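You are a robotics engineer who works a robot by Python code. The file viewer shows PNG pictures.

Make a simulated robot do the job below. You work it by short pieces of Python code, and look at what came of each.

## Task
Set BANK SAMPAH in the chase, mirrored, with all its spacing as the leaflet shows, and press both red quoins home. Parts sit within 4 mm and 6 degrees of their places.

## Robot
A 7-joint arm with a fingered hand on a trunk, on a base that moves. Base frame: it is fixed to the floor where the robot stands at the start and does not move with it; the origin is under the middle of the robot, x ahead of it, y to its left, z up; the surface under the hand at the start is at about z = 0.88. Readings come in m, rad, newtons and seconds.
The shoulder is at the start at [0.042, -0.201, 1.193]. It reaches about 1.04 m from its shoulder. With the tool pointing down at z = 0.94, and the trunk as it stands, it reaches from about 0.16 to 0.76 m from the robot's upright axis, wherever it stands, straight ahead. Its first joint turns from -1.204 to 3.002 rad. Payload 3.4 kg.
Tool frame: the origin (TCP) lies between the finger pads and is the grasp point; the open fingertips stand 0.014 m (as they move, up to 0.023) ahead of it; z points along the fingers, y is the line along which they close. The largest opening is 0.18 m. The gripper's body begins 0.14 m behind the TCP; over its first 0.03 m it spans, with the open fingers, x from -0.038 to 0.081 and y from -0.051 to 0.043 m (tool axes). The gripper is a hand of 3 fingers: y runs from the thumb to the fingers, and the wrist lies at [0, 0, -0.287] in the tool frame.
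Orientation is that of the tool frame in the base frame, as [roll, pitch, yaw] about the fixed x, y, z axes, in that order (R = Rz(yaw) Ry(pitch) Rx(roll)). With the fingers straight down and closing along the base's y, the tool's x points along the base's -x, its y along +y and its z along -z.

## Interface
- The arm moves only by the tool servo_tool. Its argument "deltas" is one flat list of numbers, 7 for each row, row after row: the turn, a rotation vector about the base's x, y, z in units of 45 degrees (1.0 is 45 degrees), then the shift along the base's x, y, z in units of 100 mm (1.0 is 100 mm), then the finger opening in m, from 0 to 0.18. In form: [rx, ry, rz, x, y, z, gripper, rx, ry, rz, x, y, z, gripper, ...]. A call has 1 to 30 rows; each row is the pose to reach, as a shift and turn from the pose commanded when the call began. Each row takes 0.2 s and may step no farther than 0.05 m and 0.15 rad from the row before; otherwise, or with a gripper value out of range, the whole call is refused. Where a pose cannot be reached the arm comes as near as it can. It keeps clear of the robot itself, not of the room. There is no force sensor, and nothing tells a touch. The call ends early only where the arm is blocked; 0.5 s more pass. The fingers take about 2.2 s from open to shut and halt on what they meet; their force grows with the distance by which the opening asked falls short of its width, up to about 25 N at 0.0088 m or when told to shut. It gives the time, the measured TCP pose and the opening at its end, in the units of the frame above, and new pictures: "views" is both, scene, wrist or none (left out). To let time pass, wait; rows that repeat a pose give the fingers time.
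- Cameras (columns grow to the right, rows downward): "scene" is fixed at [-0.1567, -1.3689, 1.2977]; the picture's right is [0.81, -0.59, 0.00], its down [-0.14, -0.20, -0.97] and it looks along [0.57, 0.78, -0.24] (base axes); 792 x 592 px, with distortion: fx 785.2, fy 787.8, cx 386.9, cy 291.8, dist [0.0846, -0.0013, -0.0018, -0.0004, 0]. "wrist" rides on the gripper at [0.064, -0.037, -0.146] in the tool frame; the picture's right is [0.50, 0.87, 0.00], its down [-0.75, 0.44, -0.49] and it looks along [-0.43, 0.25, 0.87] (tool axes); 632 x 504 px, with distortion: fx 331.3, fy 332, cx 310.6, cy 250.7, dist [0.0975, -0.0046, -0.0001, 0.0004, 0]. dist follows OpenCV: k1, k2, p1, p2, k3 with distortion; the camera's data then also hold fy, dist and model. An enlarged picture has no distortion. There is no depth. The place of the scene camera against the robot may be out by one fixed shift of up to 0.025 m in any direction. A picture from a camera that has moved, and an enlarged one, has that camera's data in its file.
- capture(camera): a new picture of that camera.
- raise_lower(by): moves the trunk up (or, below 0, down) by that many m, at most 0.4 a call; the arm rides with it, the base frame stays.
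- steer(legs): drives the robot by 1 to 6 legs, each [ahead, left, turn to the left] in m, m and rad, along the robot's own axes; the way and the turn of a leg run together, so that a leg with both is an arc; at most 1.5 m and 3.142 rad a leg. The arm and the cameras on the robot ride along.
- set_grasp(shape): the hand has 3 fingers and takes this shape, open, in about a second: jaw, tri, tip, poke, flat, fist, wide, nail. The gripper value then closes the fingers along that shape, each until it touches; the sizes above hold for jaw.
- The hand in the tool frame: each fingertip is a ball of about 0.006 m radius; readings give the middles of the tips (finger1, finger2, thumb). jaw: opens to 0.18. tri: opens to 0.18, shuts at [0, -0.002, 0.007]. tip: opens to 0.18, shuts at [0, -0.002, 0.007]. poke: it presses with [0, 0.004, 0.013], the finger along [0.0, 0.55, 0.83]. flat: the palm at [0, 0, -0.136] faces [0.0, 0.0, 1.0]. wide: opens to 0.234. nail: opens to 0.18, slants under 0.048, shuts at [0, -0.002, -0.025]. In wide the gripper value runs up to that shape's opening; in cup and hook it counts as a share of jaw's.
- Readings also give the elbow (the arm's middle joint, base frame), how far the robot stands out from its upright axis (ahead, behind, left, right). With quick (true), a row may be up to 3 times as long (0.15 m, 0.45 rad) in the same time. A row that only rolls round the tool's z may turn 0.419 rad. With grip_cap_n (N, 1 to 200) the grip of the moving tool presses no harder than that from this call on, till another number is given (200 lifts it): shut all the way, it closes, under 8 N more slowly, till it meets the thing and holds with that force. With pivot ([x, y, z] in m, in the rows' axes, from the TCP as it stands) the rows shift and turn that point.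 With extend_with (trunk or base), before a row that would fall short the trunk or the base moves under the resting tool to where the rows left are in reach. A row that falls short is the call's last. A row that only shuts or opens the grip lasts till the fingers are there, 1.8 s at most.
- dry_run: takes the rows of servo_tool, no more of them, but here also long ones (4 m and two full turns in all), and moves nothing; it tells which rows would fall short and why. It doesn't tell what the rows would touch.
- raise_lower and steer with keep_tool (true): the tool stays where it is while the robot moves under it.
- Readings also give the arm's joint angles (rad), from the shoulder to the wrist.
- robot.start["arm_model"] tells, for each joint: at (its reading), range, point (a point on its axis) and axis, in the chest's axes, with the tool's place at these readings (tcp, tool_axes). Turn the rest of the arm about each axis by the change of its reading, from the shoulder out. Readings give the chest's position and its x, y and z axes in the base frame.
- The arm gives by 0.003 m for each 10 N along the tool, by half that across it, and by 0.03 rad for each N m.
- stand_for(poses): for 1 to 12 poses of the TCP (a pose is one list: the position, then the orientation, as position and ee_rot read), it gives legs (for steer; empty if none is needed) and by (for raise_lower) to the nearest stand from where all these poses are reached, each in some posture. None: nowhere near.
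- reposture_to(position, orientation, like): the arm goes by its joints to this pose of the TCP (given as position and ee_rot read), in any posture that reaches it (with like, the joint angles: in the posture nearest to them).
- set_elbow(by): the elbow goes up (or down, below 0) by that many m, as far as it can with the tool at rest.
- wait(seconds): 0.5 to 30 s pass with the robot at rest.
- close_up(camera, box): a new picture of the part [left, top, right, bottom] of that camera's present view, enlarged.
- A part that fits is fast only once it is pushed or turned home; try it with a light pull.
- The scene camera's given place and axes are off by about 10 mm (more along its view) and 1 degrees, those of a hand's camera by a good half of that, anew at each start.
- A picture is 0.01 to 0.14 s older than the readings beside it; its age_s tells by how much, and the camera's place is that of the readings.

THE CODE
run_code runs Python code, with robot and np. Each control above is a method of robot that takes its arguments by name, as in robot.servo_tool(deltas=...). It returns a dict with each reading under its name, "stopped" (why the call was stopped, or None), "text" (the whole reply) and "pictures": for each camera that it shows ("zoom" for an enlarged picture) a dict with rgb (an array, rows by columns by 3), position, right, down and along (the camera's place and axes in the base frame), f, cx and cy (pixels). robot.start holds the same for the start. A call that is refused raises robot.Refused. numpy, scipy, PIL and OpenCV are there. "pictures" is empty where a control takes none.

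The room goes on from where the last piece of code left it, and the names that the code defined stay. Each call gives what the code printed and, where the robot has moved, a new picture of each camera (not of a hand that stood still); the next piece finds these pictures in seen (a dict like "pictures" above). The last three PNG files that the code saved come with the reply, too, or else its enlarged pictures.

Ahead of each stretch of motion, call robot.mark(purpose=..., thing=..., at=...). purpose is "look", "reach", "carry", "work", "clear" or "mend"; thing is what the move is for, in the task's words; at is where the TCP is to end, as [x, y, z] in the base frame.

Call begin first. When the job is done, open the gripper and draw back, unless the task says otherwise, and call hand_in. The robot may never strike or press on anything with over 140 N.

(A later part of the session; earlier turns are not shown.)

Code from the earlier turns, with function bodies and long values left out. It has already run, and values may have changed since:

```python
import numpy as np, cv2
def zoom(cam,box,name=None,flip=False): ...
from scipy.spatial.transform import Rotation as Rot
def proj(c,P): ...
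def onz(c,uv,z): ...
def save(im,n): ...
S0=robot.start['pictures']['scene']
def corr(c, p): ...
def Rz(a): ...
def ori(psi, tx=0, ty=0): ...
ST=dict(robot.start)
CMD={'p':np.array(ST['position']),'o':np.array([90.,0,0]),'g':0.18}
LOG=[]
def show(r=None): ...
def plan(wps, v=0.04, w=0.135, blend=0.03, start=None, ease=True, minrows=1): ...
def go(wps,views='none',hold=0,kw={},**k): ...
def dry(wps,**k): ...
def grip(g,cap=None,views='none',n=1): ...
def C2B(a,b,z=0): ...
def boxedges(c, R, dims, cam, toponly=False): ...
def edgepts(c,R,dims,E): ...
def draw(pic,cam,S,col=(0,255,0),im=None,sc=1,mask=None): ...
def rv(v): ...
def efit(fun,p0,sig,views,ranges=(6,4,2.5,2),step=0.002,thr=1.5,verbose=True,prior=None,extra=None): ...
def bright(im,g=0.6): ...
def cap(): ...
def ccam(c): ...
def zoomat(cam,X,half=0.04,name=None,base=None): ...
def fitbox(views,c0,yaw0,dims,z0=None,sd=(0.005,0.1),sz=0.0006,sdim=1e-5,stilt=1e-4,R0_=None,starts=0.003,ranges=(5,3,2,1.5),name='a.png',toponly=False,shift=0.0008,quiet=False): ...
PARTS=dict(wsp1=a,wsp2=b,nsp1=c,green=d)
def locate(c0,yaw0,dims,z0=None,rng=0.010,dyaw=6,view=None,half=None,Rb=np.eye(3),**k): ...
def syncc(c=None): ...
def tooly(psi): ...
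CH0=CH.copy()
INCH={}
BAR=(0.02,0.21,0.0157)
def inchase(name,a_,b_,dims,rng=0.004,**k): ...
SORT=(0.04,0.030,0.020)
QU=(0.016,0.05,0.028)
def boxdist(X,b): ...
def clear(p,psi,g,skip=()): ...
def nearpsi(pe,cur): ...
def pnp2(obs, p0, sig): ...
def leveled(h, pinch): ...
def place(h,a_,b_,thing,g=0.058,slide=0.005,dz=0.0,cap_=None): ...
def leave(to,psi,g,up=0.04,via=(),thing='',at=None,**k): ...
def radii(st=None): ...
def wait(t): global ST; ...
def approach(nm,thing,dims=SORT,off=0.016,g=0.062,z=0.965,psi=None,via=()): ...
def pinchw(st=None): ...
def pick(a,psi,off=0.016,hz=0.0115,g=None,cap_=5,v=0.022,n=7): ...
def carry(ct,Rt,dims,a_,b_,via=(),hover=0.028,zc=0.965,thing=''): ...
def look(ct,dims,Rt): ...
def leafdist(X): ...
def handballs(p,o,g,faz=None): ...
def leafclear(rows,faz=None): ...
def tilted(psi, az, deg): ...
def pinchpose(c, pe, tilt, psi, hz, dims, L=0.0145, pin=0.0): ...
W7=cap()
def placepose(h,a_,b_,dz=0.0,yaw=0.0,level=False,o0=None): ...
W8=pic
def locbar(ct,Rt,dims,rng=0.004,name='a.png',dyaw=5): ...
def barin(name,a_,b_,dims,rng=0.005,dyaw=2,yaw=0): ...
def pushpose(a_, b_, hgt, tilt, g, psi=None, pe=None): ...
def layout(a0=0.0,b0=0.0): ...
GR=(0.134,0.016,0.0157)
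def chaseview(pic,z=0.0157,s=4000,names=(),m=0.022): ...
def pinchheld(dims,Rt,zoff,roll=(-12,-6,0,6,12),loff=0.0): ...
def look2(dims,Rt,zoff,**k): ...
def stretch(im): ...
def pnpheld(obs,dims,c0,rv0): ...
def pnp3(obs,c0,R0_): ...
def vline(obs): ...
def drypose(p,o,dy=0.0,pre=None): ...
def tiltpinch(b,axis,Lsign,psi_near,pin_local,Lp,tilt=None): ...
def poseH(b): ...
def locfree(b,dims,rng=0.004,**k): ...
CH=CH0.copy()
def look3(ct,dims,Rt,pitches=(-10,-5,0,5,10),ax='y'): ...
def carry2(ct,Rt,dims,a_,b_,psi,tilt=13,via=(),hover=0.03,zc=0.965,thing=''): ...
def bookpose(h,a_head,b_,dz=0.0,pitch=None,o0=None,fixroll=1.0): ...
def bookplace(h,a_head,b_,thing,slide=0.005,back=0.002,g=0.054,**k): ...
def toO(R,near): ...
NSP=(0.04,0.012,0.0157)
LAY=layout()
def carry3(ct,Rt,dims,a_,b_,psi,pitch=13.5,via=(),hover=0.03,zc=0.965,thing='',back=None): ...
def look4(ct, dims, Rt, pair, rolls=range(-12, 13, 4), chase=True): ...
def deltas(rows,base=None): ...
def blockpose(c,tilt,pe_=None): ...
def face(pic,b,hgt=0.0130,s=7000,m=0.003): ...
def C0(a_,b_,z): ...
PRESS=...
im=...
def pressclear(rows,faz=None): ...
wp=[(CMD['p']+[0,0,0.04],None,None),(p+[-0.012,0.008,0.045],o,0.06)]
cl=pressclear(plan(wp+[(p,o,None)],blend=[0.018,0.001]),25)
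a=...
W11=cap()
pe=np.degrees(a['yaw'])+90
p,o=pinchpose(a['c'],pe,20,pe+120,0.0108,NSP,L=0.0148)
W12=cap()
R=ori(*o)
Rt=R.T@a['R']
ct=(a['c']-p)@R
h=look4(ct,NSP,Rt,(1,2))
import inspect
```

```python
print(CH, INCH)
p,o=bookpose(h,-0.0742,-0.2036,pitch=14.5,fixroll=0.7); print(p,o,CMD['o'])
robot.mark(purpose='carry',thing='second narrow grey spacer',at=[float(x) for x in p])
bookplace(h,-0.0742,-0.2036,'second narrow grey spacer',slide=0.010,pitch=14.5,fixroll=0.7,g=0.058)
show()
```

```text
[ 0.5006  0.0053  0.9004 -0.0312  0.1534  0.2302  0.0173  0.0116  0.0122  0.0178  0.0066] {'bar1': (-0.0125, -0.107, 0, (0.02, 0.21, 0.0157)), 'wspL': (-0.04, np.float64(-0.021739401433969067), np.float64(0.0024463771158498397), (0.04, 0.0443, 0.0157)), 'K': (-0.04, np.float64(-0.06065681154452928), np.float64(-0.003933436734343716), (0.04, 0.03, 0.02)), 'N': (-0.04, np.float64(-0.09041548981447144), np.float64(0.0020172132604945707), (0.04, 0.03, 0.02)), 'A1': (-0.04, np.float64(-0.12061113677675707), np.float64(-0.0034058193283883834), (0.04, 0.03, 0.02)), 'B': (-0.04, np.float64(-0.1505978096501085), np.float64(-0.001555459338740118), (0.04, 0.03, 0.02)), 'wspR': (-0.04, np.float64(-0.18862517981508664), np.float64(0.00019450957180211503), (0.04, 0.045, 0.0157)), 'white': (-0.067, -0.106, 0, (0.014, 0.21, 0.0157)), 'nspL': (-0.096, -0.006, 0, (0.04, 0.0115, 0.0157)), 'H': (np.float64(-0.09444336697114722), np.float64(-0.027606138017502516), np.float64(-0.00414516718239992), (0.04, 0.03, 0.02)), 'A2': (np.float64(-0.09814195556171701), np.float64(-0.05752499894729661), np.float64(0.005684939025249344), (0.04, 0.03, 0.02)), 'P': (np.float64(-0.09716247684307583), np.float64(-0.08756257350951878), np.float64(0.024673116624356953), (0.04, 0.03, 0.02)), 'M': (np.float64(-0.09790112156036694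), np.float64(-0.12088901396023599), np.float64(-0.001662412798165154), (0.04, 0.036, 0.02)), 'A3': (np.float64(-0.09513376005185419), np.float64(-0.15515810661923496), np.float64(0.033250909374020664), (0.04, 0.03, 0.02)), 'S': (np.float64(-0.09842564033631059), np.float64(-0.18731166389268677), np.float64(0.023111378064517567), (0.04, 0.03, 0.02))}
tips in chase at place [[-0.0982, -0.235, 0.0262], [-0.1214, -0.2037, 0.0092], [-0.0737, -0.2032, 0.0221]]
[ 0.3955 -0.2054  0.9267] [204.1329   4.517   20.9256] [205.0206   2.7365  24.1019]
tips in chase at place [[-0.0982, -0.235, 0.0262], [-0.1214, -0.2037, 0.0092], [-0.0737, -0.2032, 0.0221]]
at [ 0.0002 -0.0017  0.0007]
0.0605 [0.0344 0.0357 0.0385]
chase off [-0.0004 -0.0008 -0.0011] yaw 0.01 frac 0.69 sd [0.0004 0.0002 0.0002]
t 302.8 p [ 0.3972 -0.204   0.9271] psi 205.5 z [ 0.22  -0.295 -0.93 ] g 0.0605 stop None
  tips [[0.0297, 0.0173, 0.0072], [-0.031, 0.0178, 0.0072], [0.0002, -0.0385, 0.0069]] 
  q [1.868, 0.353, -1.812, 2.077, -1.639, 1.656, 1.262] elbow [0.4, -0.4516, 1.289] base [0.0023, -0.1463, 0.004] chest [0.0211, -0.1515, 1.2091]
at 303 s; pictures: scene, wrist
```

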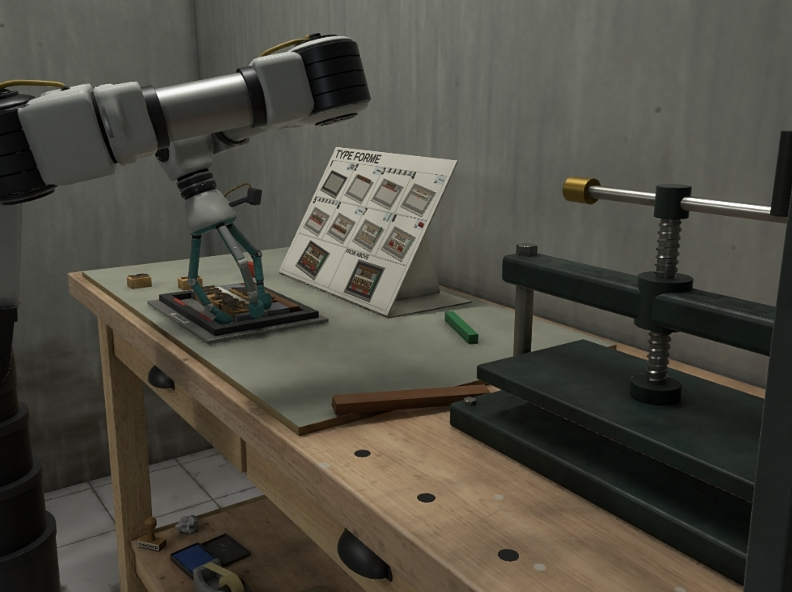

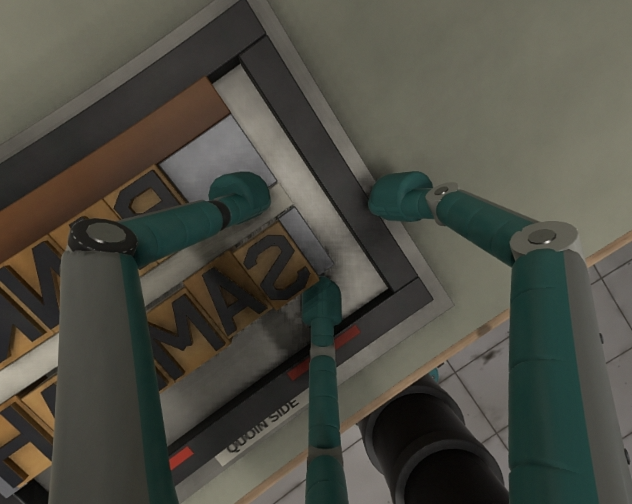

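```python
f=inchase('nspR',-0.096,-0.204,NSP)
f=inchase('S',-0.098,-0.184,SORT)
z=zoomat('wrist',C2B(-0.096,-0.204,0.01),0.04); save(z['rgb'],'b.png')
zs=zoom('scene',[320,350,520,450]); save(zs['rgb'],'c.png')
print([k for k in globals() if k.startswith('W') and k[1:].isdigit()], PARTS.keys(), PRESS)
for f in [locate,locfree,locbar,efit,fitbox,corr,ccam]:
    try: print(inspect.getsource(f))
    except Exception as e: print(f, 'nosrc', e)
```

```text
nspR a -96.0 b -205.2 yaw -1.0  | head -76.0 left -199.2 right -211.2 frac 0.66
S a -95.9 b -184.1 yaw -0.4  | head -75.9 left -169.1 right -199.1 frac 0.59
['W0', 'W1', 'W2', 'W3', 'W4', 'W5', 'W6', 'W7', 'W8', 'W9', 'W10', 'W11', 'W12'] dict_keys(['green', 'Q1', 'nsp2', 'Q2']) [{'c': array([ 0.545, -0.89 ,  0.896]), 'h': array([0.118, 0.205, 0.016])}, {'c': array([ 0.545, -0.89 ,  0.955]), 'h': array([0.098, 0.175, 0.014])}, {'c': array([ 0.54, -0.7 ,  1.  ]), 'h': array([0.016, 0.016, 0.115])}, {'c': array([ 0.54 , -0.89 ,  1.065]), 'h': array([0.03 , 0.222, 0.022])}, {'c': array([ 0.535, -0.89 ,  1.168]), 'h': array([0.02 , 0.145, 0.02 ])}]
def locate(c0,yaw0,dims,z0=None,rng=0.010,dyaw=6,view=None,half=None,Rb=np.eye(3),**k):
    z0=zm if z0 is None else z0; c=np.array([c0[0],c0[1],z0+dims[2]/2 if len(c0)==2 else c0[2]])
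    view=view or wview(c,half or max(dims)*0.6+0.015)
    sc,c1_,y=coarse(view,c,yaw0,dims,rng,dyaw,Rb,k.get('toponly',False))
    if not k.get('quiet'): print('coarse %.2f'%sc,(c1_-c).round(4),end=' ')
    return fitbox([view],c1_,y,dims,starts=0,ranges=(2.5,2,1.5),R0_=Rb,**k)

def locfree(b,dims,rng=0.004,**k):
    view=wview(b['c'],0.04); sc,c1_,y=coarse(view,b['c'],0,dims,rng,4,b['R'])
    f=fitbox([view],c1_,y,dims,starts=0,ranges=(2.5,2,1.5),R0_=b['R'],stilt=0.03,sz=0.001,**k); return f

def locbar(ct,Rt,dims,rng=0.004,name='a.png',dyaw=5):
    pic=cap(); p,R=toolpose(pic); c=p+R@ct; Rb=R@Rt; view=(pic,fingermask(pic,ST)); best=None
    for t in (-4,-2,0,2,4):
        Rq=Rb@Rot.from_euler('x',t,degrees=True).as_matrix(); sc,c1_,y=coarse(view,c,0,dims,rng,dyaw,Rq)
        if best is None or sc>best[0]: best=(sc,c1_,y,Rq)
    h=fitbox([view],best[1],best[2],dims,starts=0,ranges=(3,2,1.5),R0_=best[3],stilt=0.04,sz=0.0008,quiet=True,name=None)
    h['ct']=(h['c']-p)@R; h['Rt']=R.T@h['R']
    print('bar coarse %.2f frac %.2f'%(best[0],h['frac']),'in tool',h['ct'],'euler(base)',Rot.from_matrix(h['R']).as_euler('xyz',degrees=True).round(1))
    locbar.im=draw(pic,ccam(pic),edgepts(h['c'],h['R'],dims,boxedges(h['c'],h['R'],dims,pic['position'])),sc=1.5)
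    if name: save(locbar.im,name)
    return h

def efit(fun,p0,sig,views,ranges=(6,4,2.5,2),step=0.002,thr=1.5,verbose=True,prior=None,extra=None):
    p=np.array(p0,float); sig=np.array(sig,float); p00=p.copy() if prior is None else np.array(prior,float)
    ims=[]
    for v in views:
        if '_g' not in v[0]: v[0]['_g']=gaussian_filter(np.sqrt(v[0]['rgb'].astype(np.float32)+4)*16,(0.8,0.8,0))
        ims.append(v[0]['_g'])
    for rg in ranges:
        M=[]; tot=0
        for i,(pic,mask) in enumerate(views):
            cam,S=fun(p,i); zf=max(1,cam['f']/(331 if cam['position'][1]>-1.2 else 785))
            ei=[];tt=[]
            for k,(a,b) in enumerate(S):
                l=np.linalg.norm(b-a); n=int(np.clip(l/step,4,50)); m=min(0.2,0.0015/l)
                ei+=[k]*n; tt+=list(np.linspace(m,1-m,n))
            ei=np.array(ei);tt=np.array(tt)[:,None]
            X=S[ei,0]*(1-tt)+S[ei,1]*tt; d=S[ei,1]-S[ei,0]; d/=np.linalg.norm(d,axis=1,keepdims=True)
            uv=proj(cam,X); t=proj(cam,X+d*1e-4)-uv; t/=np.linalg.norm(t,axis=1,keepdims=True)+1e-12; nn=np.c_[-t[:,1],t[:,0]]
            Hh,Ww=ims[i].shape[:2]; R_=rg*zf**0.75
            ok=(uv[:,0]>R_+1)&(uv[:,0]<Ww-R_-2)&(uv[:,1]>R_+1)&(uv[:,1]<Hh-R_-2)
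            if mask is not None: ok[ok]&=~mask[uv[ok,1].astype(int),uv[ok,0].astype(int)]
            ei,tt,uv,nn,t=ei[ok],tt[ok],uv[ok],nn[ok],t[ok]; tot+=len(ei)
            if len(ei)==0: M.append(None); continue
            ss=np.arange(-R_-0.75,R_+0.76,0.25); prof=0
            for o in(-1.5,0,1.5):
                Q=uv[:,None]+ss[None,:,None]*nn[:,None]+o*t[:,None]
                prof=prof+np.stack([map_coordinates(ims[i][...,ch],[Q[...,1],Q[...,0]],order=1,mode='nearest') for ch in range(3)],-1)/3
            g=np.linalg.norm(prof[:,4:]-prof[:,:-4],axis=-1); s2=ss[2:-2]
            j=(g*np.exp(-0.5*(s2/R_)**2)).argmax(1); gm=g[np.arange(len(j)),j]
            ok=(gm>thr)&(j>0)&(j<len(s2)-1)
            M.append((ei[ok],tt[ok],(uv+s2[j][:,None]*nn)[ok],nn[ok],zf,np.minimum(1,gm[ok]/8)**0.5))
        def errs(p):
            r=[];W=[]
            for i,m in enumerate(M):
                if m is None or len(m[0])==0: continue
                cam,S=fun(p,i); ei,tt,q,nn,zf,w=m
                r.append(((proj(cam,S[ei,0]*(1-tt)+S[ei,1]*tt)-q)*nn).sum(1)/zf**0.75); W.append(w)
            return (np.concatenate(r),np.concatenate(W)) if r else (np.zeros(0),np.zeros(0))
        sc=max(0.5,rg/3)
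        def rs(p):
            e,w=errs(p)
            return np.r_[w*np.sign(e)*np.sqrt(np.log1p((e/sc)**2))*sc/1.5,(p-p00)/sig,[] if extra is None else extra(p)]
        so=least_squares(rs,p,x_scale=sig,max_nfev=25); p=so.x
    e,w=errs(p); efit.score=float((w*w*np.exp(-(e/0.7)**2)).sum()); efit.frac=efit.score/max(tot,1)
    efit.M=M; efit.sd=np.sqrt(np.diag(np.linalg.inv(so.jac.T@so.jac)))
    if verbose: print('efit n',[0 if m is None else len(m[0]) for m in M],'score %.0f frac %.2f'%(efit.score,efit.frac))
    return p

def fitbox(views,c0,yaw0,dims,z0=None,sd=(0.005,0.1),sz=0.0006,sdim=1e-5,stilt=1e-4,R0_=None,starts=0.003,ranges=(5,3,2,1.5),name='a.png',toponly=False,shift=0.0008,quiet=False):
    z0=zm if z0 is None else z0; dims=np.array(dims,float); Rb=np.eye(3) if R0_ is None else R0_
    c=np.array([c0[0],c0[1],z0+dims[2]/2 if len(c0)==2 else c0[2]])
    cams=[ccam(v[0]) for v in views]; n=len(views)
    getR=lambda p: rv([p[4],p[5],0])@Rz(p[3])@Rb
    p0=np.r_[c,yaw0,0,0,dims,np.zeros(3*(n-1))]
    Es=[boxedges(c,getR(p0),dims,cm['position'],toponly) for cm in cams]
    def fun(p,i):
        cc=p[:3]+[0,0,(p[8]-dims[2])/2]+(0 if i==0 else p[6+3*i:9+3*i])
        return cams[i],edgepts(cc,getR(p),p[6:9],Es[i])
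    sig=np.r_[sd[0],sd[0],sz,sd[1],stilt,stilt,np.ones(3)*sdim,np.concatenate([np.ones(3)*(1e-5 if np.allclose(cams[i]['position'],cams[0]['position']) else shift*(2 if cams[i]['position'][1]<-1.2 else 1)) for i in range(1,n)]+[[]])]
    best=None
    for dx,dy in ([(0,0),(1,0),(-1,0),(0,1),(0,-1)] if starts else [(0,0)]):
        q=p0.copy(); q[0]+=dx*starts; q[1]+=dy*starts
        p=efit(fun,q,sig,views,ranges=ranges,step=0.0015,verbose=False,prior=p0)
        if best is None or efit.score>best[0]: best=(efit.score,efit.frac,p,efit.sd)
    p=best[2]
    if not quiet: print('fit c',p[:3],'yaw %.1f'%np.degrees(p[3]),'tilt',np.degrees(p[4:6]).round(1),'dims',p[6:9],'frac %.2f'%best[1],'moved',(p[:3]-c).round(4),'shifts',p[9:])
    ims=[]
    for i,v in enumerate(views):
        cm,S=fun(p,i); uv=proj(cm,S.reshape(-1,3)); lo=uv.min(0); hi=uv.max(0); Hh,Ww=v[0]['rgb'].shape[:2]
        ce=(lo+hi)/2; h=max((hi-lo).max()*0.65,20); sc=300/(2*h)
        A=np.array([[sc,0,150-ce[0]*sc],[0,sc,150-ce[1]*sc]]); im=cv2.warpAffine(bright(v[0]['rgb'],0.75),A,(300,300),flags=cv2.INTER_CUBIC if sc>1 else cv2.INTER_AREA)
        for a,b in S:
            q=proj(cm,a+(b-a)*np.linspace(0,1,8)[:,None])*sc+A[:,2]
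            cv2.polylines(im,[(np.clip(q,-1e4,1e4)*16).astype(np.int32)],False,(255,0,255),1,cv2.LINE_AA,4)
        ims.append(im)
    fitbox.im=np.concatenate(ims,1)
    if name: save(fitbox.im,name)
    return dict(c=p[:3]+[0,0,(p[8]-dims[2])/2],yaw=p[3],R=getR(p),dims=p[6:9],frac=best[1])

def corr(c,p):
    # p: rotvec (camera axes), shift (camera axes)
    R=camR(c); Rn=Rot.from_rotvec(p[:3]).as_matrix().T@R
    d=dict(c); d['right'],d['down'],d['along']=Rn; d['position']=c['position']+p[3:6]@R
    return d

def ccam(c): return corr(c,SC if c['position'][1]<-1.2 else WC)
at 303 s; pictures: a.png, b.png, c.png
```

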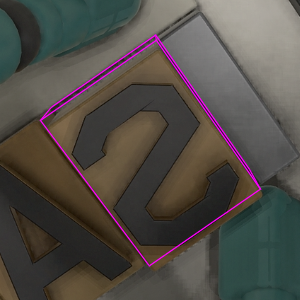

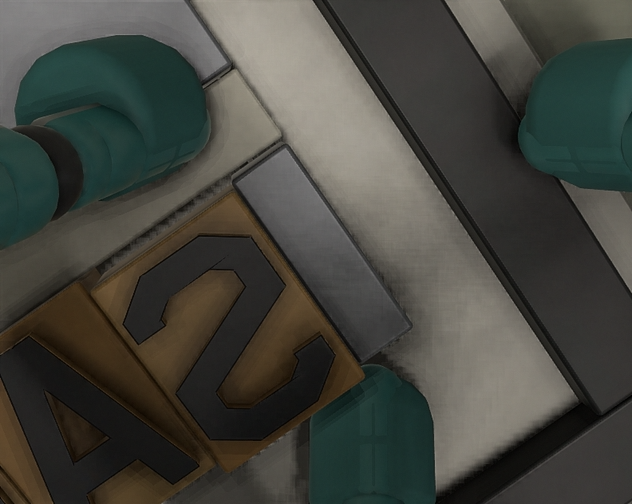

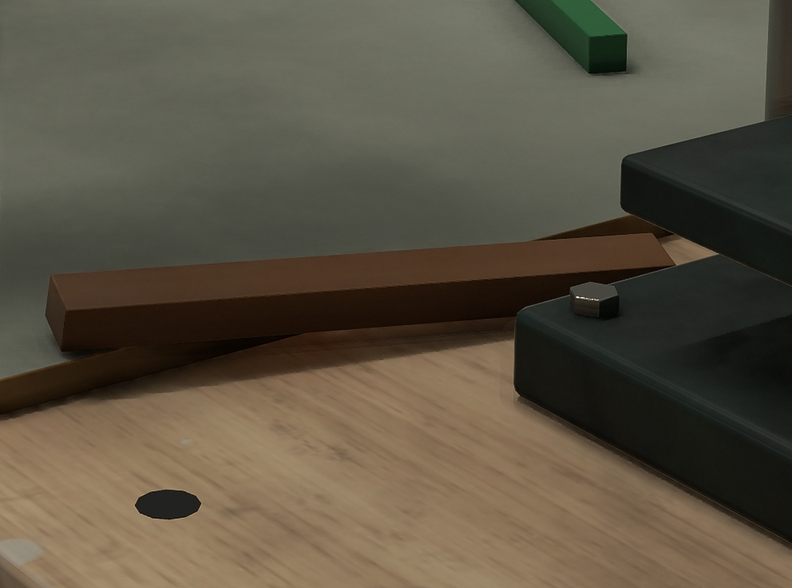

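```python
ZB=zs
c=np.array([0.41,-0.635,0.898])
ims=[]
for n in ['W7','W8','W9','W10','W11','W12']:
    w=globals()[n]; uv=proj(ccam(w),c); print(n,w['position'].round(3),uv.round(0), w['rgb'].shape)
    ims.append(bright(w['rgb'],0.75))
save(np.concatenate([np.concatenate(ims[:3],1),np.concatenate(ims[3:],1)],0),'a.png')
print(BAR,GR,QU,PARTS)
```

```text
W7 [ 0.605 -0.429  1.136] [542. 306.] (504, 632, 3)
W8 [ 0.743 -0.624  1.117] [451. 402.] (504, 632, 3)
W9 [0.786 0.24  1.116] [-10000. -10000.] (504, 632, 3)
W10 [0.796 0.241 1.067] [-10000. -10000.] (504, 632, 3)
W11 [ 0.576 -0.516  1.112] [253. 401.] (504, 632, 3)
W12 [ 0.587 -0.525  1.066] [241. 470.] (504, 632, 3)
(0.02, 0.21, 0.0157) (0.134, 0.016, 0.0157) (0.016, 0.05, 0.028) {'green': {'c': array([ 0.6716, -0.4261,  0.9017]), 'yaw': np.float64(1.1524196693700028), 'R': array([[ 0.4063, -0.9137, -0.    ],
       [ 0.9137,  0.4063, -0.    ],
       [ 0.    ,  0.    ,  1.    ]]), 'dims': array([0.1346, 0.0158, 0.0155]), 'frac': 0.9237744091925798}, 'Q1': {'c': array([0.5772, 0.1395, 0.908 ]), 'yaw': np.float64(0.13488643367110228), 'R': array([[ 0.9909, -0.1345,  0.    ],
       [ 0.1345,  0.9909,  0.    ],
       [-0.    , -0.    ,  1.    ]]), 'dims': array([0.0159, 0.0503, 0.028 ]), 'frac': 0.9962844861345627}, 'nsp2': {'c': array([ 0.5624, -0.5854,  0.9017]), 'yaw': np.float64(1.1296519747211118), 'R': array([[ 0.427 , -0.9043, -0.    ],
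       [ 0.9043,  0.427 ,  0.    ],
       [ 0.    , -0.    ,  1.    ]]), 'dims': array([0.04  , 0.012 , 0.0157]), 'frac': 0.728286877829414}, 'Q2': {'c': array([0.8487, 0.3447, 0.9081]), 'yaw': np.float64(0.6008393940096604), 'R': array([[ 0.8249, -0.5653, -0.    ],
       [ 0.5653,  0.8249, -0.    ],
       [ 0.    ,  0.    ,  1.    ]]), 'dims': array([0.016, 0.05 , 0.028]), 'frac': 0.6792008747766759}}
at 303 s; pictures: a.png
```

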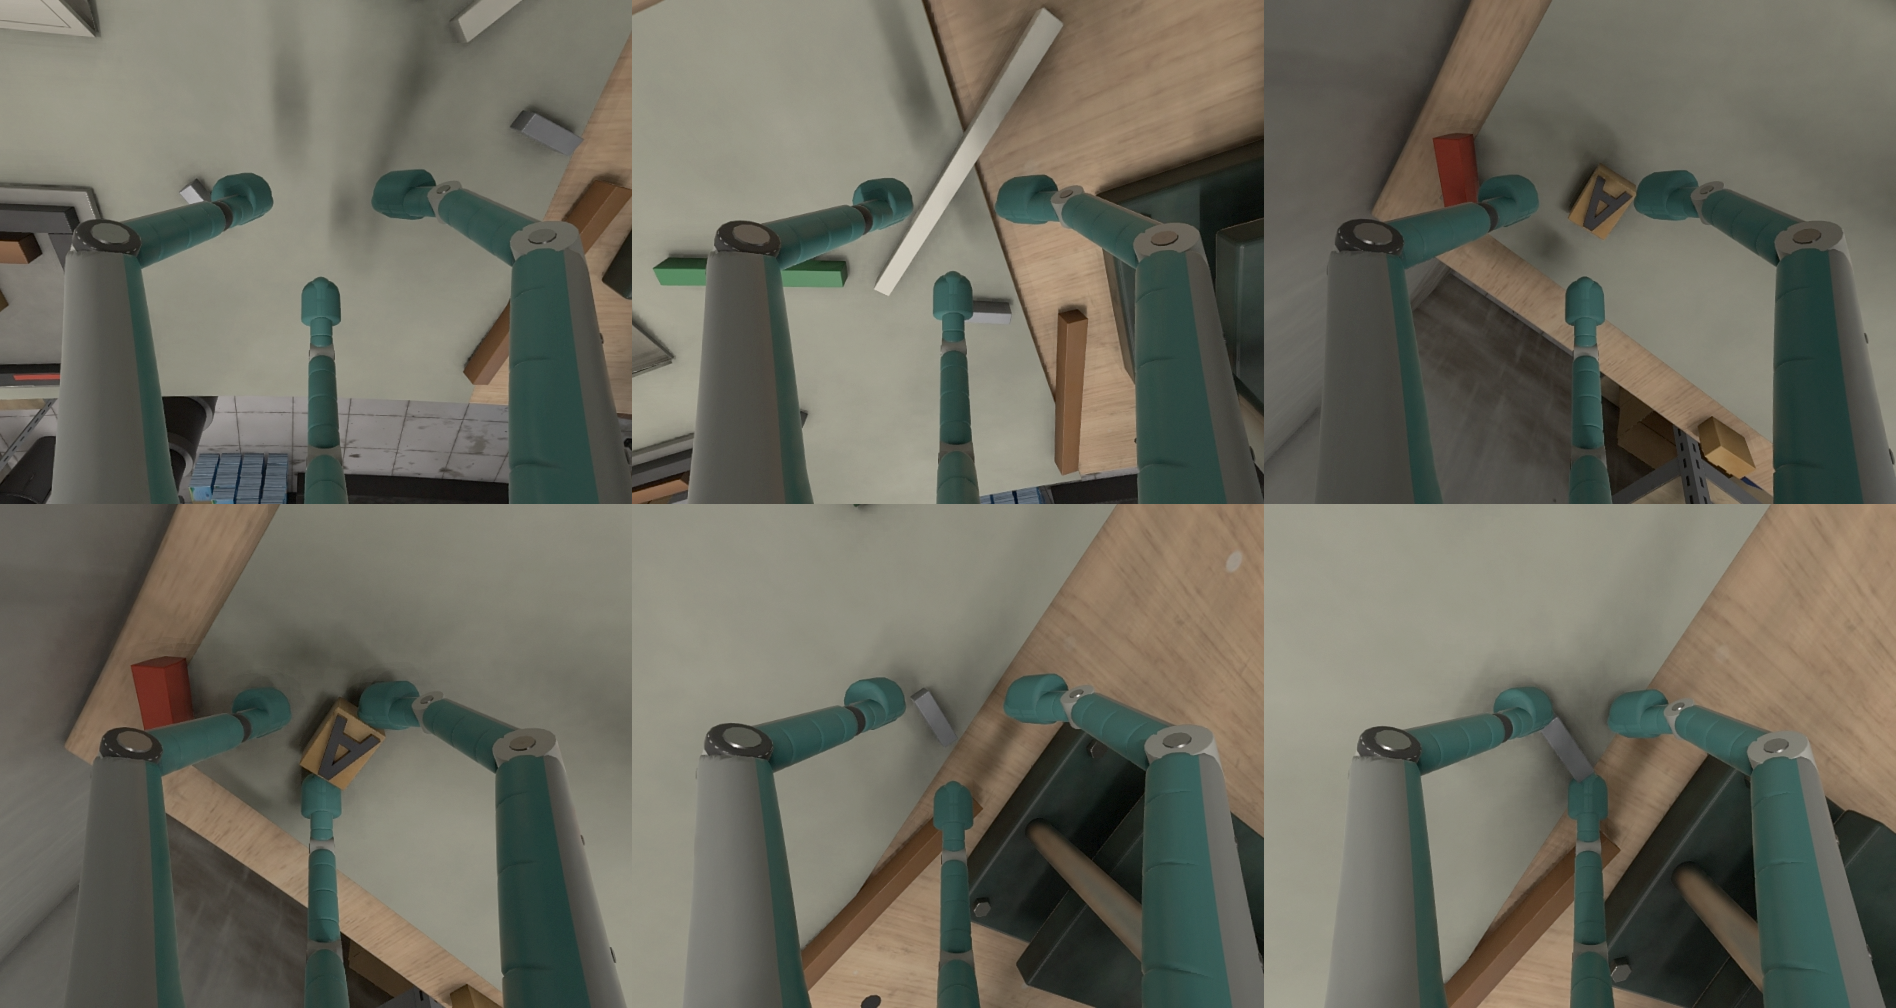

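```python
def crop(pic,box,s):
    im=bright(pic['rgb'],0.7)[box[1]:box[3],box[0]:box[2]]; return cv2.resize(im,None,fx=s,fy=s,interpolation=cv2.INTER_CUBIC)
save(crop(W8,[390,290,490,490],5),'a.png'); save(crop(W7,[450,160,632,400],4),'b.png')
```

```text
at 303 s; pictures: a.png, b.png
```

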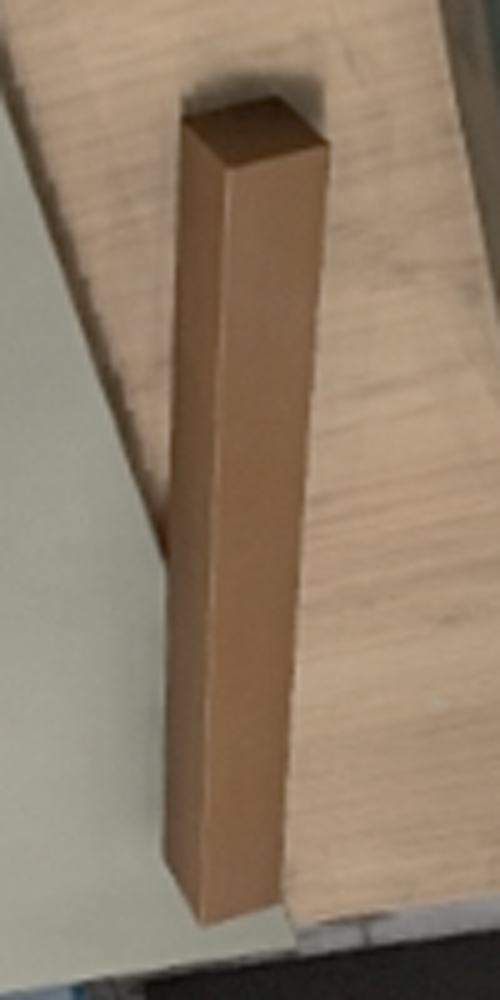

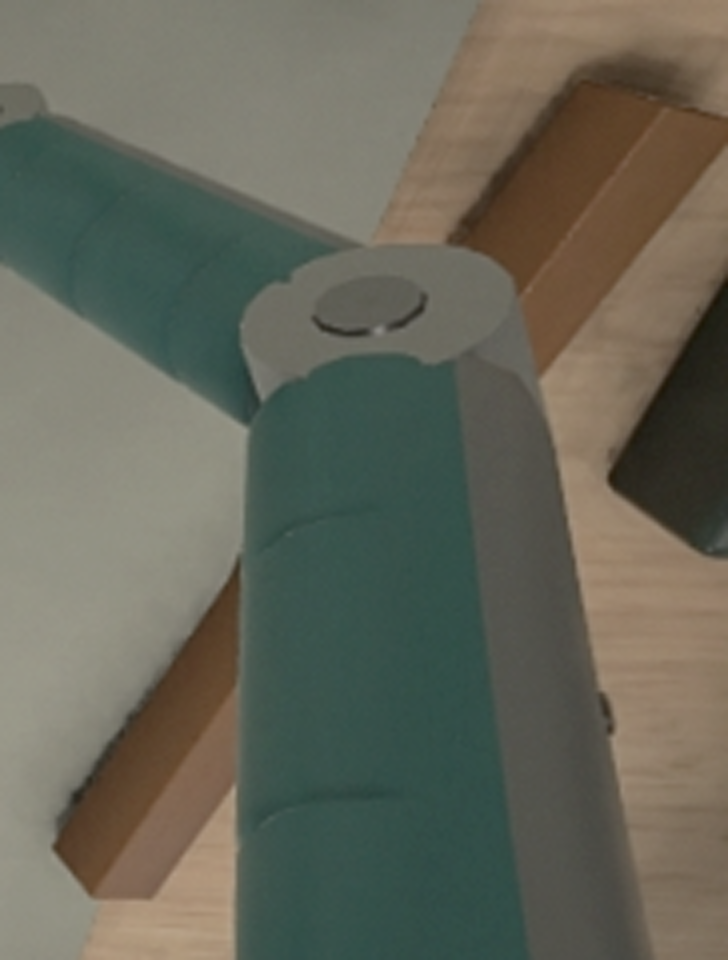

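```python
hx,hy,hz_=np.array(BAR)/2
def cp(X,Y,ox,oy,s): return np.array([ox+(X+0.5)/s-0.5,oy+(Y+0.5)/s-0.5])
obs=[(W8,(-hx,hy,-hz_),cp(183,120,390,290,5)),(W8,(hx,hy,-hz_),cp(277,96,390,290,5)),(W8,(hx,hy,hz_),cp(329,143,390,290,5)),(W8,(-hx,hy,hz_),cp(231,169,390,290,5)),
(W8,(-hx,-hy,-hz_),cp(163,855,390,290,5)),(W8,(-hx,-hy,hz_),cp(202,926,390,290,5)),(W8,(hx,-hy,hz_),cp(283,903,390,290,5)),
(W7,(-hx,hy,-hz_),cp(583,80,450,160,4)),(W7,(-hx,hy,hz_),cp(667,108,450,160,4)),(W7,(-hx,-hy,-hz_),cp(54,848,450,160,4)),(W7,(-hx,-hy,hz_),cp(93,896,450,160,4)),(W7,(hx,-hy,hz_),cp(152,898,450,160,4)),
(ZB,(-hx,-hy,hz_),(51,275)),(ZB,(hx,-hy,hz_),(66,309)),(ZB,(hx,-hy,-hz_),(62,351)),(ZB,(-hx,-hy,-hz_),(45,319)),(ZB,(-hx,hy,hz_),(654,233)),(ZB,(hx,hy,hz_),(675,266))]
b2=pnp3(obs,np.array([0.41,-0.635,0.898]),Rz(np.radians(-113))); print(b2, Rot.from_matrix(b2['R']).as_euler('yxz',degrees=True))
f=fitbox([(W8,None),(ZB,None),(W11,None),(W12,None)],b2['c'],0,BAR,R0_=b2['R'],stilt=0.05,sz=0.003,starts=0,ranges=(2.5,2,1.5))
b2=f; print(Rot.from_matrix(b2['R']).as_euler('yxz',degrees=True))
for sx in(-1,1):
    for sy in(-1,1): print(sx,sy,(b2['c']+b2['R']@[sx*hx,sy*hy,-hz_]).round(4))
```

```text
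res [ 0.1 -0.5  0.7 -0.3  0.6 -0.1  0.  -0.3 -0.1 -0.  -0.2  0.1 -0.1  0.1 -0.1  0.1  0.2 -0.1 -0.5 -0.  -0.4  0.3 -0.   0.4 -0.1 -0.1  0.5  0.3  0.1
  0.5  0.2 -0.7 -1.3  0.1  0.2 -0.2] shifts [-0.0002  0.0005  0.0001  0.0001 -0.0002 -0.0001  0.0001 -0.0003  0.    ]
{'c': array([ 0.4196, -0.623 ,  0.8972]), 'R': array([[-0.2889,  0.9574,  0.0007],
       [-0.9342, -0.2818, -0.2187],
       [-0.2092, -0.0638,  0.9758]])} [  12.1021   -3.6585 -106.3996]
fit c [ 0.4206 -0.6218  0.8983] yaw 0.2 tilt [ 1.1 -0.4] dims [0.02   0.21   0.0157] frac 0.72 moved [0.001  0.0012 0.001 ] shifts [-0.0008 -0.0006 -0.001   0.0004 -0.0015  0.0008  0.0007 -0.0002 -0.0004]
[  13.2892   -3.5498 -106.1312]
-1 -1 [ 0.3228 -0.5815  0.8994]
-1 1 [ 0.5241 -0.6398  0.8864]
1 -1 [ 0.3171 -0.6002  0.8949]
1 1 [ 0.5184 -0.6584  0.8819]
at 303 s; pictures: a.png
```

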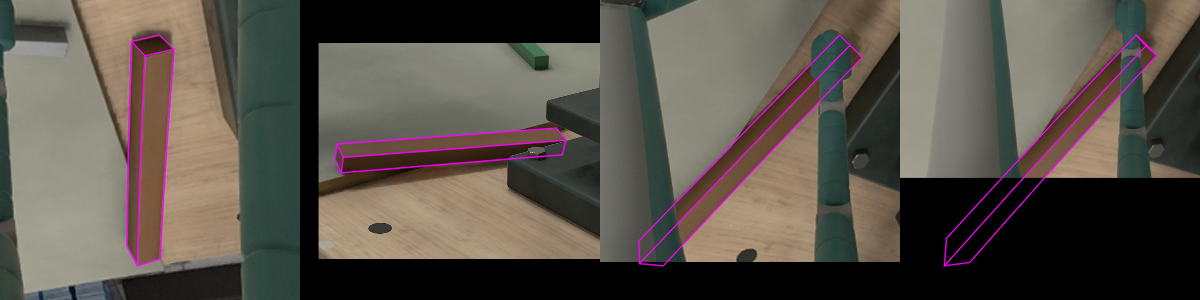

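```python
z1=zoomat('wrist',C2B(-0.1534,-0.175,0.008),0.05); z2=zoomat('wrist',C2B(-0.1534,-0.06,0.008),0.05)
save(np.concatenate([bright(z1['rgb'],0.6),bright(z2['rgb'],0.6)],1),'a.png')
pic=cap(); save(chaseview(pic,0.0116),'b.png')
zl=zoom('scene',[335,215,445,305]); save(bright(zl['rgb'],0.8),'c.png')
import os; print(sorted(os.listdir('.'))[:100]); print(LAY)
```

```text
['.link', '.mark', '.new', '.shown', 'a.png', 'b.png', 'c.png', 'now.json', 'pics', 'printed.txt']
{'bar1': (-0.01, -0.105, (0.02, 0.21, 0.0157)), 'wspL': (-0.04, -0.0225, (0.04, 0.045, 0.0157)), 'K': (-0.04, -0.06, (0.04, 0.03, 0.02)), 'N': (-0.04, -0.09, (0.04, 0.03, 0.02)), 'A1': (-0.04, -0.12, (0.04, 0.03, 0.02)), 'B': (-0.04, -0.15000000000000002, (0.04, 0.03, 0.02)), 'wspR': (-0.04, -0.1875, (0.04, 0.045, 0.0157)), 'white': (-0.067, -0.105, (0.014, 0.21, 0.0157)), 'nspL': (-0.094, -0.006, (0.04, 0.012, 0.0157)), 'H': (-0.094, -0.027, (0.04, 0.03, 0.02)), 'A2': (-0.094, -0.056999999999999995, (0.04, 0.03, 0.02)), 'P': (-0.094, -0.087, (0.04, 0.03, 0.02)), 'M': (-0.094, -0.12, (0.04, 0.036, 0.02)), 'A3': (-0.094, -0.15299999999999997, (0.04, 0.03, 0.02)), 'S': (-0.094, -0.183, (0.04, 0.03, 0.02)), 'nspR': (-0.094, -0.204, (0.04, 0.012, 0.0157)), 'bar2': (-0.124, -0.105, (0.02, 0.21, 0.0157)), 'green': (-0.067, -0.218, (0.134, 0.016, 0.0157))}
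at 303 s; pictures: a.png, b.png, c.png
```

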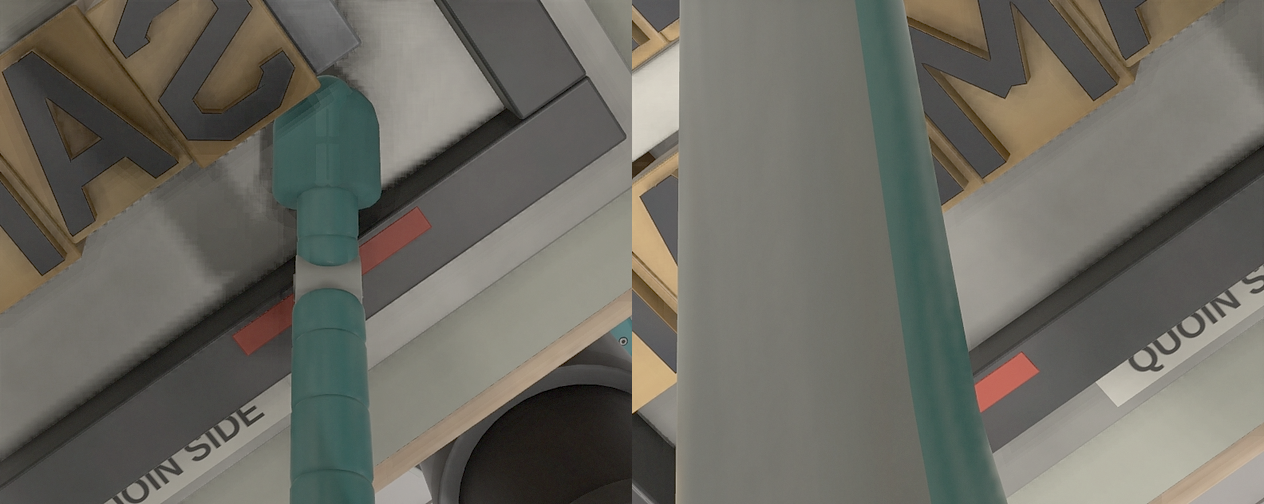

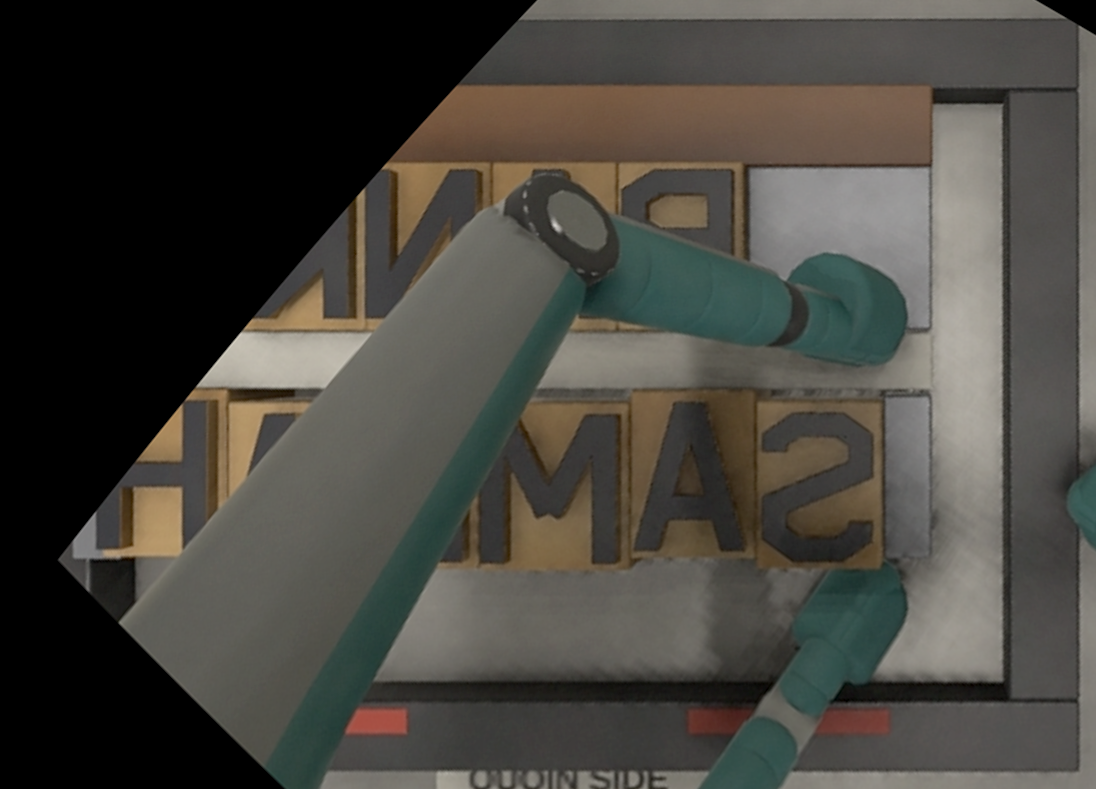

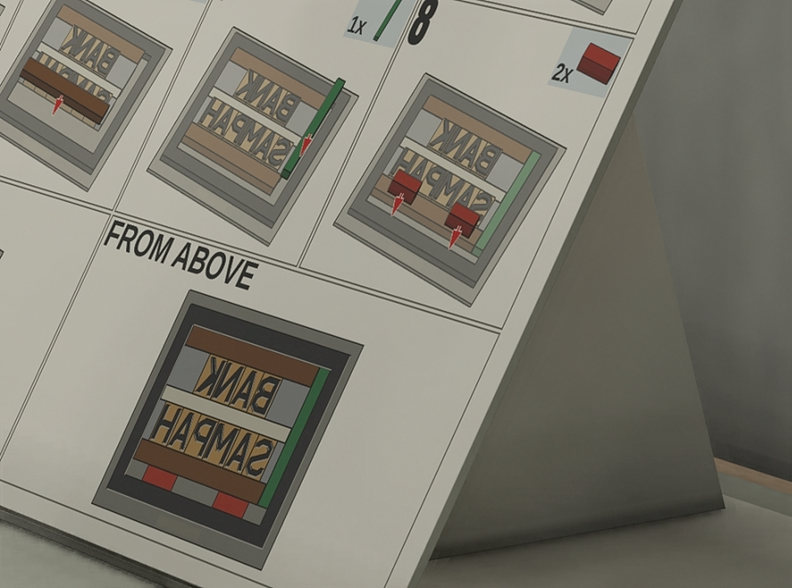

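```python
for i,r in enumerate(LOG):
    T=np.array(r['fingertips']); rad=np.linalg.norm(T[:,:2],axis=1)
    print(i,'t %.1f'%r['time_s'],np.round(r['position'],3),'g %.4f'%r['grip_width'],'rad',(rad*1e3).round(1),'z',(T[:,2]*1e3).round(1))
print(robot.start['text'][:1500])
```

```text
9 6.8 7.4]
32 t 69.4 [ 0.441 -0.102  0.948] g 0.0327 rad [ 4.4 29.  26.9] z [5.9 6.8 7.4]
33 t 70.8 [ 0.443 -0.1    0.922] g 0.0327 rad [ 4.4 28.2 28.5] z [5.9 7.1 6.6]
34 t 72.6 [ 0.439 -0.098  0.924] g 0.0616 rad [35.3 36.5 36.4] z [7.1 6.6 6.6]
35 t 75.8 [0.52  0.313 0.963] g 0.0608 rad [36.9 36.8 36.4] z [8.5 7.4 6.6]
36 t 77.0 [0.513 0.313 0.912] g 0.0608 rad [36.9 36.8 36.4] z [8.5 7.4 6.6]
37 t 79.7 [0.512 0.314 0.914] g 0.0340 rad [ 3.4 27.2 29.4] z [5.7 6.9 7.4]
38 t 83.7 [ 0.437 -0.133  0.945] g 0.0333 rad [ 2.9 27.2 27.5] z [5.8 6.9 6.7]
39 t 85.2 [ 0.438 -0.131  0.919] g 0.0330 rad [ 2.9 27.2 28.2] z [6.7 6.9 6.4]
40 t 87.0 [ 0.435 -0.13   0.921] g 0.0591 rad [34.8 34.4 36.7] z [7.4 6.3 7.8]
41 t 90.5 [0.659 0.188 0.964] g 0.0611 rad [37.2 37.3 36.7] z [7.4 6.8 7.8]
42 t 91.8 [0.652 0.188 0.912] g 0.0611 rad [37.2 37.3 36.7] z [7.4 6.8 7.8]
43 t 94.4 [0.652 0.188 0.912] g 0.0327 rad [29.8  4.2 26.8] z [6.2 6.7 7. ]
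44 t 98.6 [ 0.434 -0.165  0.948] g 0.0321 rad [29.8  2.4 26.8] z [6.2 5.6 7. ]
45 t 100.0 [ 0.435 -0.16   0.919] g 0.0316 rad [29.   3.7 25.6] z [6.6 6.9 7. ]
46 t 101.9 [ 0.434 -0.158  0.92 ] g 0.0579 rad [34.8 34.3 33.7] z [6.6 7.6 6.6]
47 t 105.2 [ 0.53  -0.084  0.992] g 0.0587 rad [36.9 35.7 37. ] z [7.9 8.  8.3]
48 t 107.7 [ 0.531 -0.429  0.992] g 0.0589 rad [36.9 35.7 37. ] z [7.9 8.  8.3]
49 t 111.4 [ 0.753 -0.349  0.957] g 0.0589 rad [36.9 35.7 37. ] z [7.9 8.  8.3]
50 t 112.9 [ 0.754 -0.332  0.914] g 0.0589 rad [36.9 35.7 37. ] z [7.9 8.  8.3]
51 t 114.9 [ 0.755 -0.332  0.914] g 0.0405 rad [28.4 15.7 26.3] z [7.2 4.5 7.3]
52 t 116.2 [ 0.753 -0.335  0.935] g 0.0422 rad [28.2 20.2 29. ] z [6.8 4.9 7.1]
53 t 121.8 [ 0.457 -0.245  0.97 ] g 0.0413 rad [28.2 20.  27.6] z [7.5 4.9 7. ]
54 t 123.5 [ 0.434 -0.192  0.956] g 0.0416 rad [28.2 20.  28.1] z [7.5 4.9 7.8]
55 t 125.1 [ 0.435 -0.19   0.924] g 0.0412 rad [28.2 19.3 26.6] z [7.5 5.7 7.4]
56 t 126.5 [ 0.435 -0.19   0.923] g 0.0568 rad [33.1 34.3 34.2] z [6.5 7.2 7. ]
57 t 130.8 [ 0.676 -0.596  0.972] g 0.0510 rad [31.4 31.4 32.1] z [7.3 6.7 7.9]
58 t 132.1 [ 0.677 -0.602  0.912] g 0.0510 rad [31.4 31.4 32.1] z [7.3 6.7 7.9]
59 t 134.8 [ 0.677 -0.602  0.912] g 0.0174 rad [10.2  9.7 15.9] z [5.3 4.8 7. ]
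60 t 139.5 [ 0.387 -0.098  0.949] g 0.0146 rad [ 8.2  7.1 14. ] z [5.6 5.9 6.9]
61 t 140.6 [ 0.385 -0.099  0.926] g 0.0145 rad [ 8.2  7.1 14. ] z [5.6 5.9 6.9]
62 t 141.5 [ 0.385 -0.098  0.926] g 0.0319 rad [22.5 22.7 21.9] z [6.8 7.1 8.2]
63 t 144.7 [ 0.437 -0.096  0.926] g 0.0844 rad [48.5 49.2 47.9] z [7.8 7.1 8.8]
64 t 147.5 [ 0.518 -0.354  0.962] g 0.0592 rad [36.3 36.4 37.2] z [6.9 8.6 7.4]
65 t 149.1 [ 0.52  -0.353  0.913] g 0.0592 rad [36.3 36.4 37.2] z [6.9 8.6 7.4]
66 t 151.4 [ 0.52  -0.353  0.913] g 0.0422 rad [22.3 28.  28. ] z [5.9 7.  7.9]
67 t 154.0 [ 0.41  -0.355  0.961] g 0.0422 rad [23.8 29.3 28. ] z [6.7 6.9 7.9]
68 t 156.8 [ 0.41  -0.024  0.959] g 0.0427 rad [25.7 29.3 28. ] z [7.  6.9 8.5]
69 t 158.6 [ 0.399 -0.022  0.926] g 0.0420 rad [21.  28.6 28.3] z [6.8 6.4 7.3]
70 t 159.8 [ 0.399 -0.022  0.926] g 0.0529 rad [32.  32.1 32.5] z [7.6 7.9 7.4]
71 t 161.6 [0.416 0.079 0.976] g 0.0503 rad [31.  31.1 30.3] z [6.7 8.5 6.7]
72 t 163.5 [0.415 0.214 0.976] g 0.0503 rad [31.  31.1 30.3] z [6.7 8.5 6.7]
73 t 166.4 [0.45  0.416 0.954] g 0.0503 rad [31.  31.1 30.3] z [6.7 8.5 6.7]
74 t 167.8 [0.45  0.395 0.914] g 0.0503 rad [31.  31.1 30.3] z [6.7 8.5 6.7]
75 t 170.3 [0.45  0.395 0.914] g 0.0303 rad [15.6 21.8 22.2] z [5.4 7.1 6.6]
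76 t 175.1 [ 0.389 -0.046  0.951] g 0.0306 rad [20.8 22.8 23. ] z [6.3 7.8 7.8]
77 t 177.0 [ 0.394 -0.048  0.921] g 0.0311 rad [20.8 24.3 23. ] z [6.3 7.7 7.8]
78 t 178.2 [ 0.394 -0.048  0.921] g 0.0421 rad [27.2 27.4 29.1] z [6.8 7.7 7.4]
79 t 181.3 [0.6   0.318 0.966] g 0.0587 rad [36.1 37.2 35.8] z [6.3 8.  8.3]
80 t 182.6 [0.598 0.319 0.91 ] g 0.0587 rad [36.1 37.2 35.8] z [6.3 8.  8.3]
81 t 185.0 [0.598 0.318 0.911] g 0.0322 rad [28.4  3.9 27.4] z [7.2 6.3 7.4]
82 t 190.9 [ 0.437 -0.023  0.964] g 0.0330 rad [29.4  3.9 27.4] z [7.3 6.3 7.4]
83 t 192.5 [ 0.398 -0.102  0.954] g 0.0330 rad [29.4  3.9 27.4] z [7.3 6.3 7.4]
84 t 195.7 [ 0.397 -0.067  0.924] g 0.0318 rad [28.   3.9 25.9] z [7.  6.3 7.3]
85 t 197.4 [ 0.398 -0.064  0.923] g 0.0547 rad [34.4 33.8 32.6] z [7.  8.1 7.3]
86 t 200.8 [0.656 0.268 0.966] g 0.0616 rad [36.4 37.3 37.4] z [7.4 6.6 7.3]
87 t 202.1 [0.654 0.266 0.913] g 0.0616 rad [36.4 37.3 37.4] z [7.4 6.6 7.3]
88 t 205.7 [0.654 0.266 0.913] g 0.0222 rad [29.4 25.3  3.7] z [6.2 7.3 6.4]
89 t 211.4 [ 0.424 -0.043  0.967] g 0.0208 rad [28.8 25.7  3.7] z [7.2 6.9 6.4]
90 t 212.8 [ 0.396 -0.102  0.956] g 0.0211 rad [28.9 25.7  3.7] z [7.1 6.9 6.4]
91 t 214.8 [ 0.402 -0.098  0.925] g 0.0212 rad [28.9 25.   3.3] z [7.1 8.  6.1]
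92 t 217.8 [ 0.4   -0.096  0.926] g 0.0578 rad [33.5 39.1 33.2] z [7.3 7.1 7.1]
93 t 221.1 [0.401 0.321 0.964] g 0.0605 rad [36.7 36.9 37.2] z [7.2 7.7 7.4]
94 t 222.2 [0.405 0.32  0.915] g 0.0605 rad [36.7 36.9 37.2] z [7.2 7.7 7.4]
95 t 226.3 [0.405 0.32  0.915] g 0.0218 rad [28.4 26.4  3.3] z [6.4 6.8 6.3]
96 t 230.4 [ 0.4   -0.138  0.954] g 0.0204 rad [28.4 26.   3. ] z [6.4 6.8 6.6]
97 t 232.4 [ 0.398 -0.134  0.926] g 0.0202 rad [29.1 25.8  3.4] z [6.7 6.5 6.8]
98 t 234.7 [ 0.399 -0.133  0.926] g 0.0579 rad [34.1 38.8 33.8] z [6.9 7.3 6.3]
99 t 239.8 [0.761 0.302 0.966] g 0.0594 rad [35.9 36.4 35.1] z [6.5 7.1 6.3]
100 t 241.3 [0.77  0.303 0.914] g 0.0594 rad [35.9 36.4 35.1] z [6.5 7.1 6.3]
101 t 243.9 [0.77  0.304 0.914] g 0.0395 rad [28.2 27.5 25.7] z [8.5 7.4 7.2]
102 t 249.8 [ 0.395 -0.164  0.954] g 0.0390 rad [27.6 27.5 25.7] z [8.2 7.4 7.2]
103 t 251.7 [ 0.397 -0.155  0.929] g 0.0395 rad [26.4 26.8 25.7] z [7.3 6.9 7.2]
104 t 253.2 [ 0.398 -0.156  0.928] g 0.0512 rad [30.4 29.4 33.2] z [6.5 6.3 8.3]
105 t 254.2 [ 0.396 -0.156  0.927] g 0.0604 rad [37.2 36.9 37.6] z [7.  8.  8.1]
106 t 260.3 [0.51  0.42  0.954] g 0.0609 rad [37.2 36.7 37.6] z [7.  8.1 8.1]
107 t 261.3 [0.517 0.459 0.947] g 0.0609 rad [37.2 36.7 37.6] z [7.  8.1 8.1]
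108 t 263.1 [0.518 0.437 0.894] g 0.0609 rad [37.2 36.7 37.6] z [7.  8.1 8.1]
109 t 265.4 [0.518 0.437 0.894] g 0.0410 rad [28.8 27.7 27. ] z [7.8 6.9 6.6]
110 t 271.4 [0.52  0.321 0.922] g 0.0404 rad [26.2 27.6 27. ] z [6.8 7.4 6.6]
111 t 272.7 [0.52  0.321 0.922] g 0.0579 rad [32.9 31.2 36.7] z [7.8 7.5 7.5]
112 t 274.6 [0.52  0.328 0.921] g 0.0609 rad [37.9 36.8 36.7] z [7.2 8.2 7.5]
113 t 275.4 [0.52  0.324 0.92 ] g 0.0609 rad [37.9 36.8 36.7] z [7.2 8.2 7.5]
114 t 277.8 [0.52  0.324 0.92 ] g 0.0403 rad [27.5 27.9 25.2] z [7.4 8.3 7.2]
115 t 280.3 [0.397 0.291 0.968] g 0.0399 rad [27.9 26.9 25.2] z [6.6 6.4 7.2]
116 t 283.6 [ 0.396 -0.169  0.967] g 0.0400 rad [27.9 26.9 25.2] z [6.6 6.4 7.2]
117 t 285.5 [ 0.396 -0.166  0.93 ] g 0.0396 rad [26.3 26.9 25.2] z [7.9 6.4 7.2]
118 t 287.0 [ 0.396 -0.166  0.93 ] g 0.0565 rad [29.9 33.3 36.4] z [6.1 7.6 7.3]
119 t 287.6 [ 0.395 -0.167  0.931] g 0.0593 rad [36.5 35.5 36.4] z [7.  6.7 7.3]
120 t 290.9 [ 0.562 -0.578  0.961] g 0.0596 rad [36.5 35.5 36.4] z [7.  6.7 7.3]
121 t 292.6 [ 0.572 -0.587  0.917] g 0.0596 rad [36.5 35.5 36.4] z [7.  6.7 7.3]
122 t 295.0 [ 0.572 -0.588  0.917] g 0.0419 rad [21.  28.7 26.6] z [6.2 6.9 6.5]
123 t 298.9 [ 0.392 -0.216  0.957] g 0.0407 rad [20.3 29.2 26.6] z [6.2 7.8 6.5]
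124 t 301.1 [ 0.396 -0.206  0.927] g 0.0422 rad [20.3 29.2 26.5] z [6.2 7.8 7.4]
125 t 302.8 [ 0.397 -0.204  0.927] g 0.0605 rad [34.4 35.7 38.5] z [7.2 7.2 6.9]
time_s: 0.0
position: [0.5143, -0.0693, 1.1725]
ee_rot: [3.139, -0.001, 3.141]
grip_width: 0.1799
shape: jaw
fingertips: [[0.0831, 0.0478, 0.0074], [-0.0831, 0.0481, 0.0073], [0.0, -0.0955, 0.0073]]
joint angles: [2.018, 0.515, -1.414, 1.449, -1.272, 1.939, 2.587]
elbow: [0.3641, -0.3632, 1.3279]
trunk travel left (down, up): [-0.3, 0.242]
robot x, y, heading: [0.0006, 0.0, -0.002]
stands out: [0.624, 0.255, 0.237, 0.445]
chest position: [0.0255, -0.0046, 1.1939]
chest axes: [[0.9971, 0.0003, -0.0756], [0.0, 1.0, 0.0034], [0.0756, -0.0034, 0.9971]]
at 303 s; pictures: none, as the robot has not moved
```

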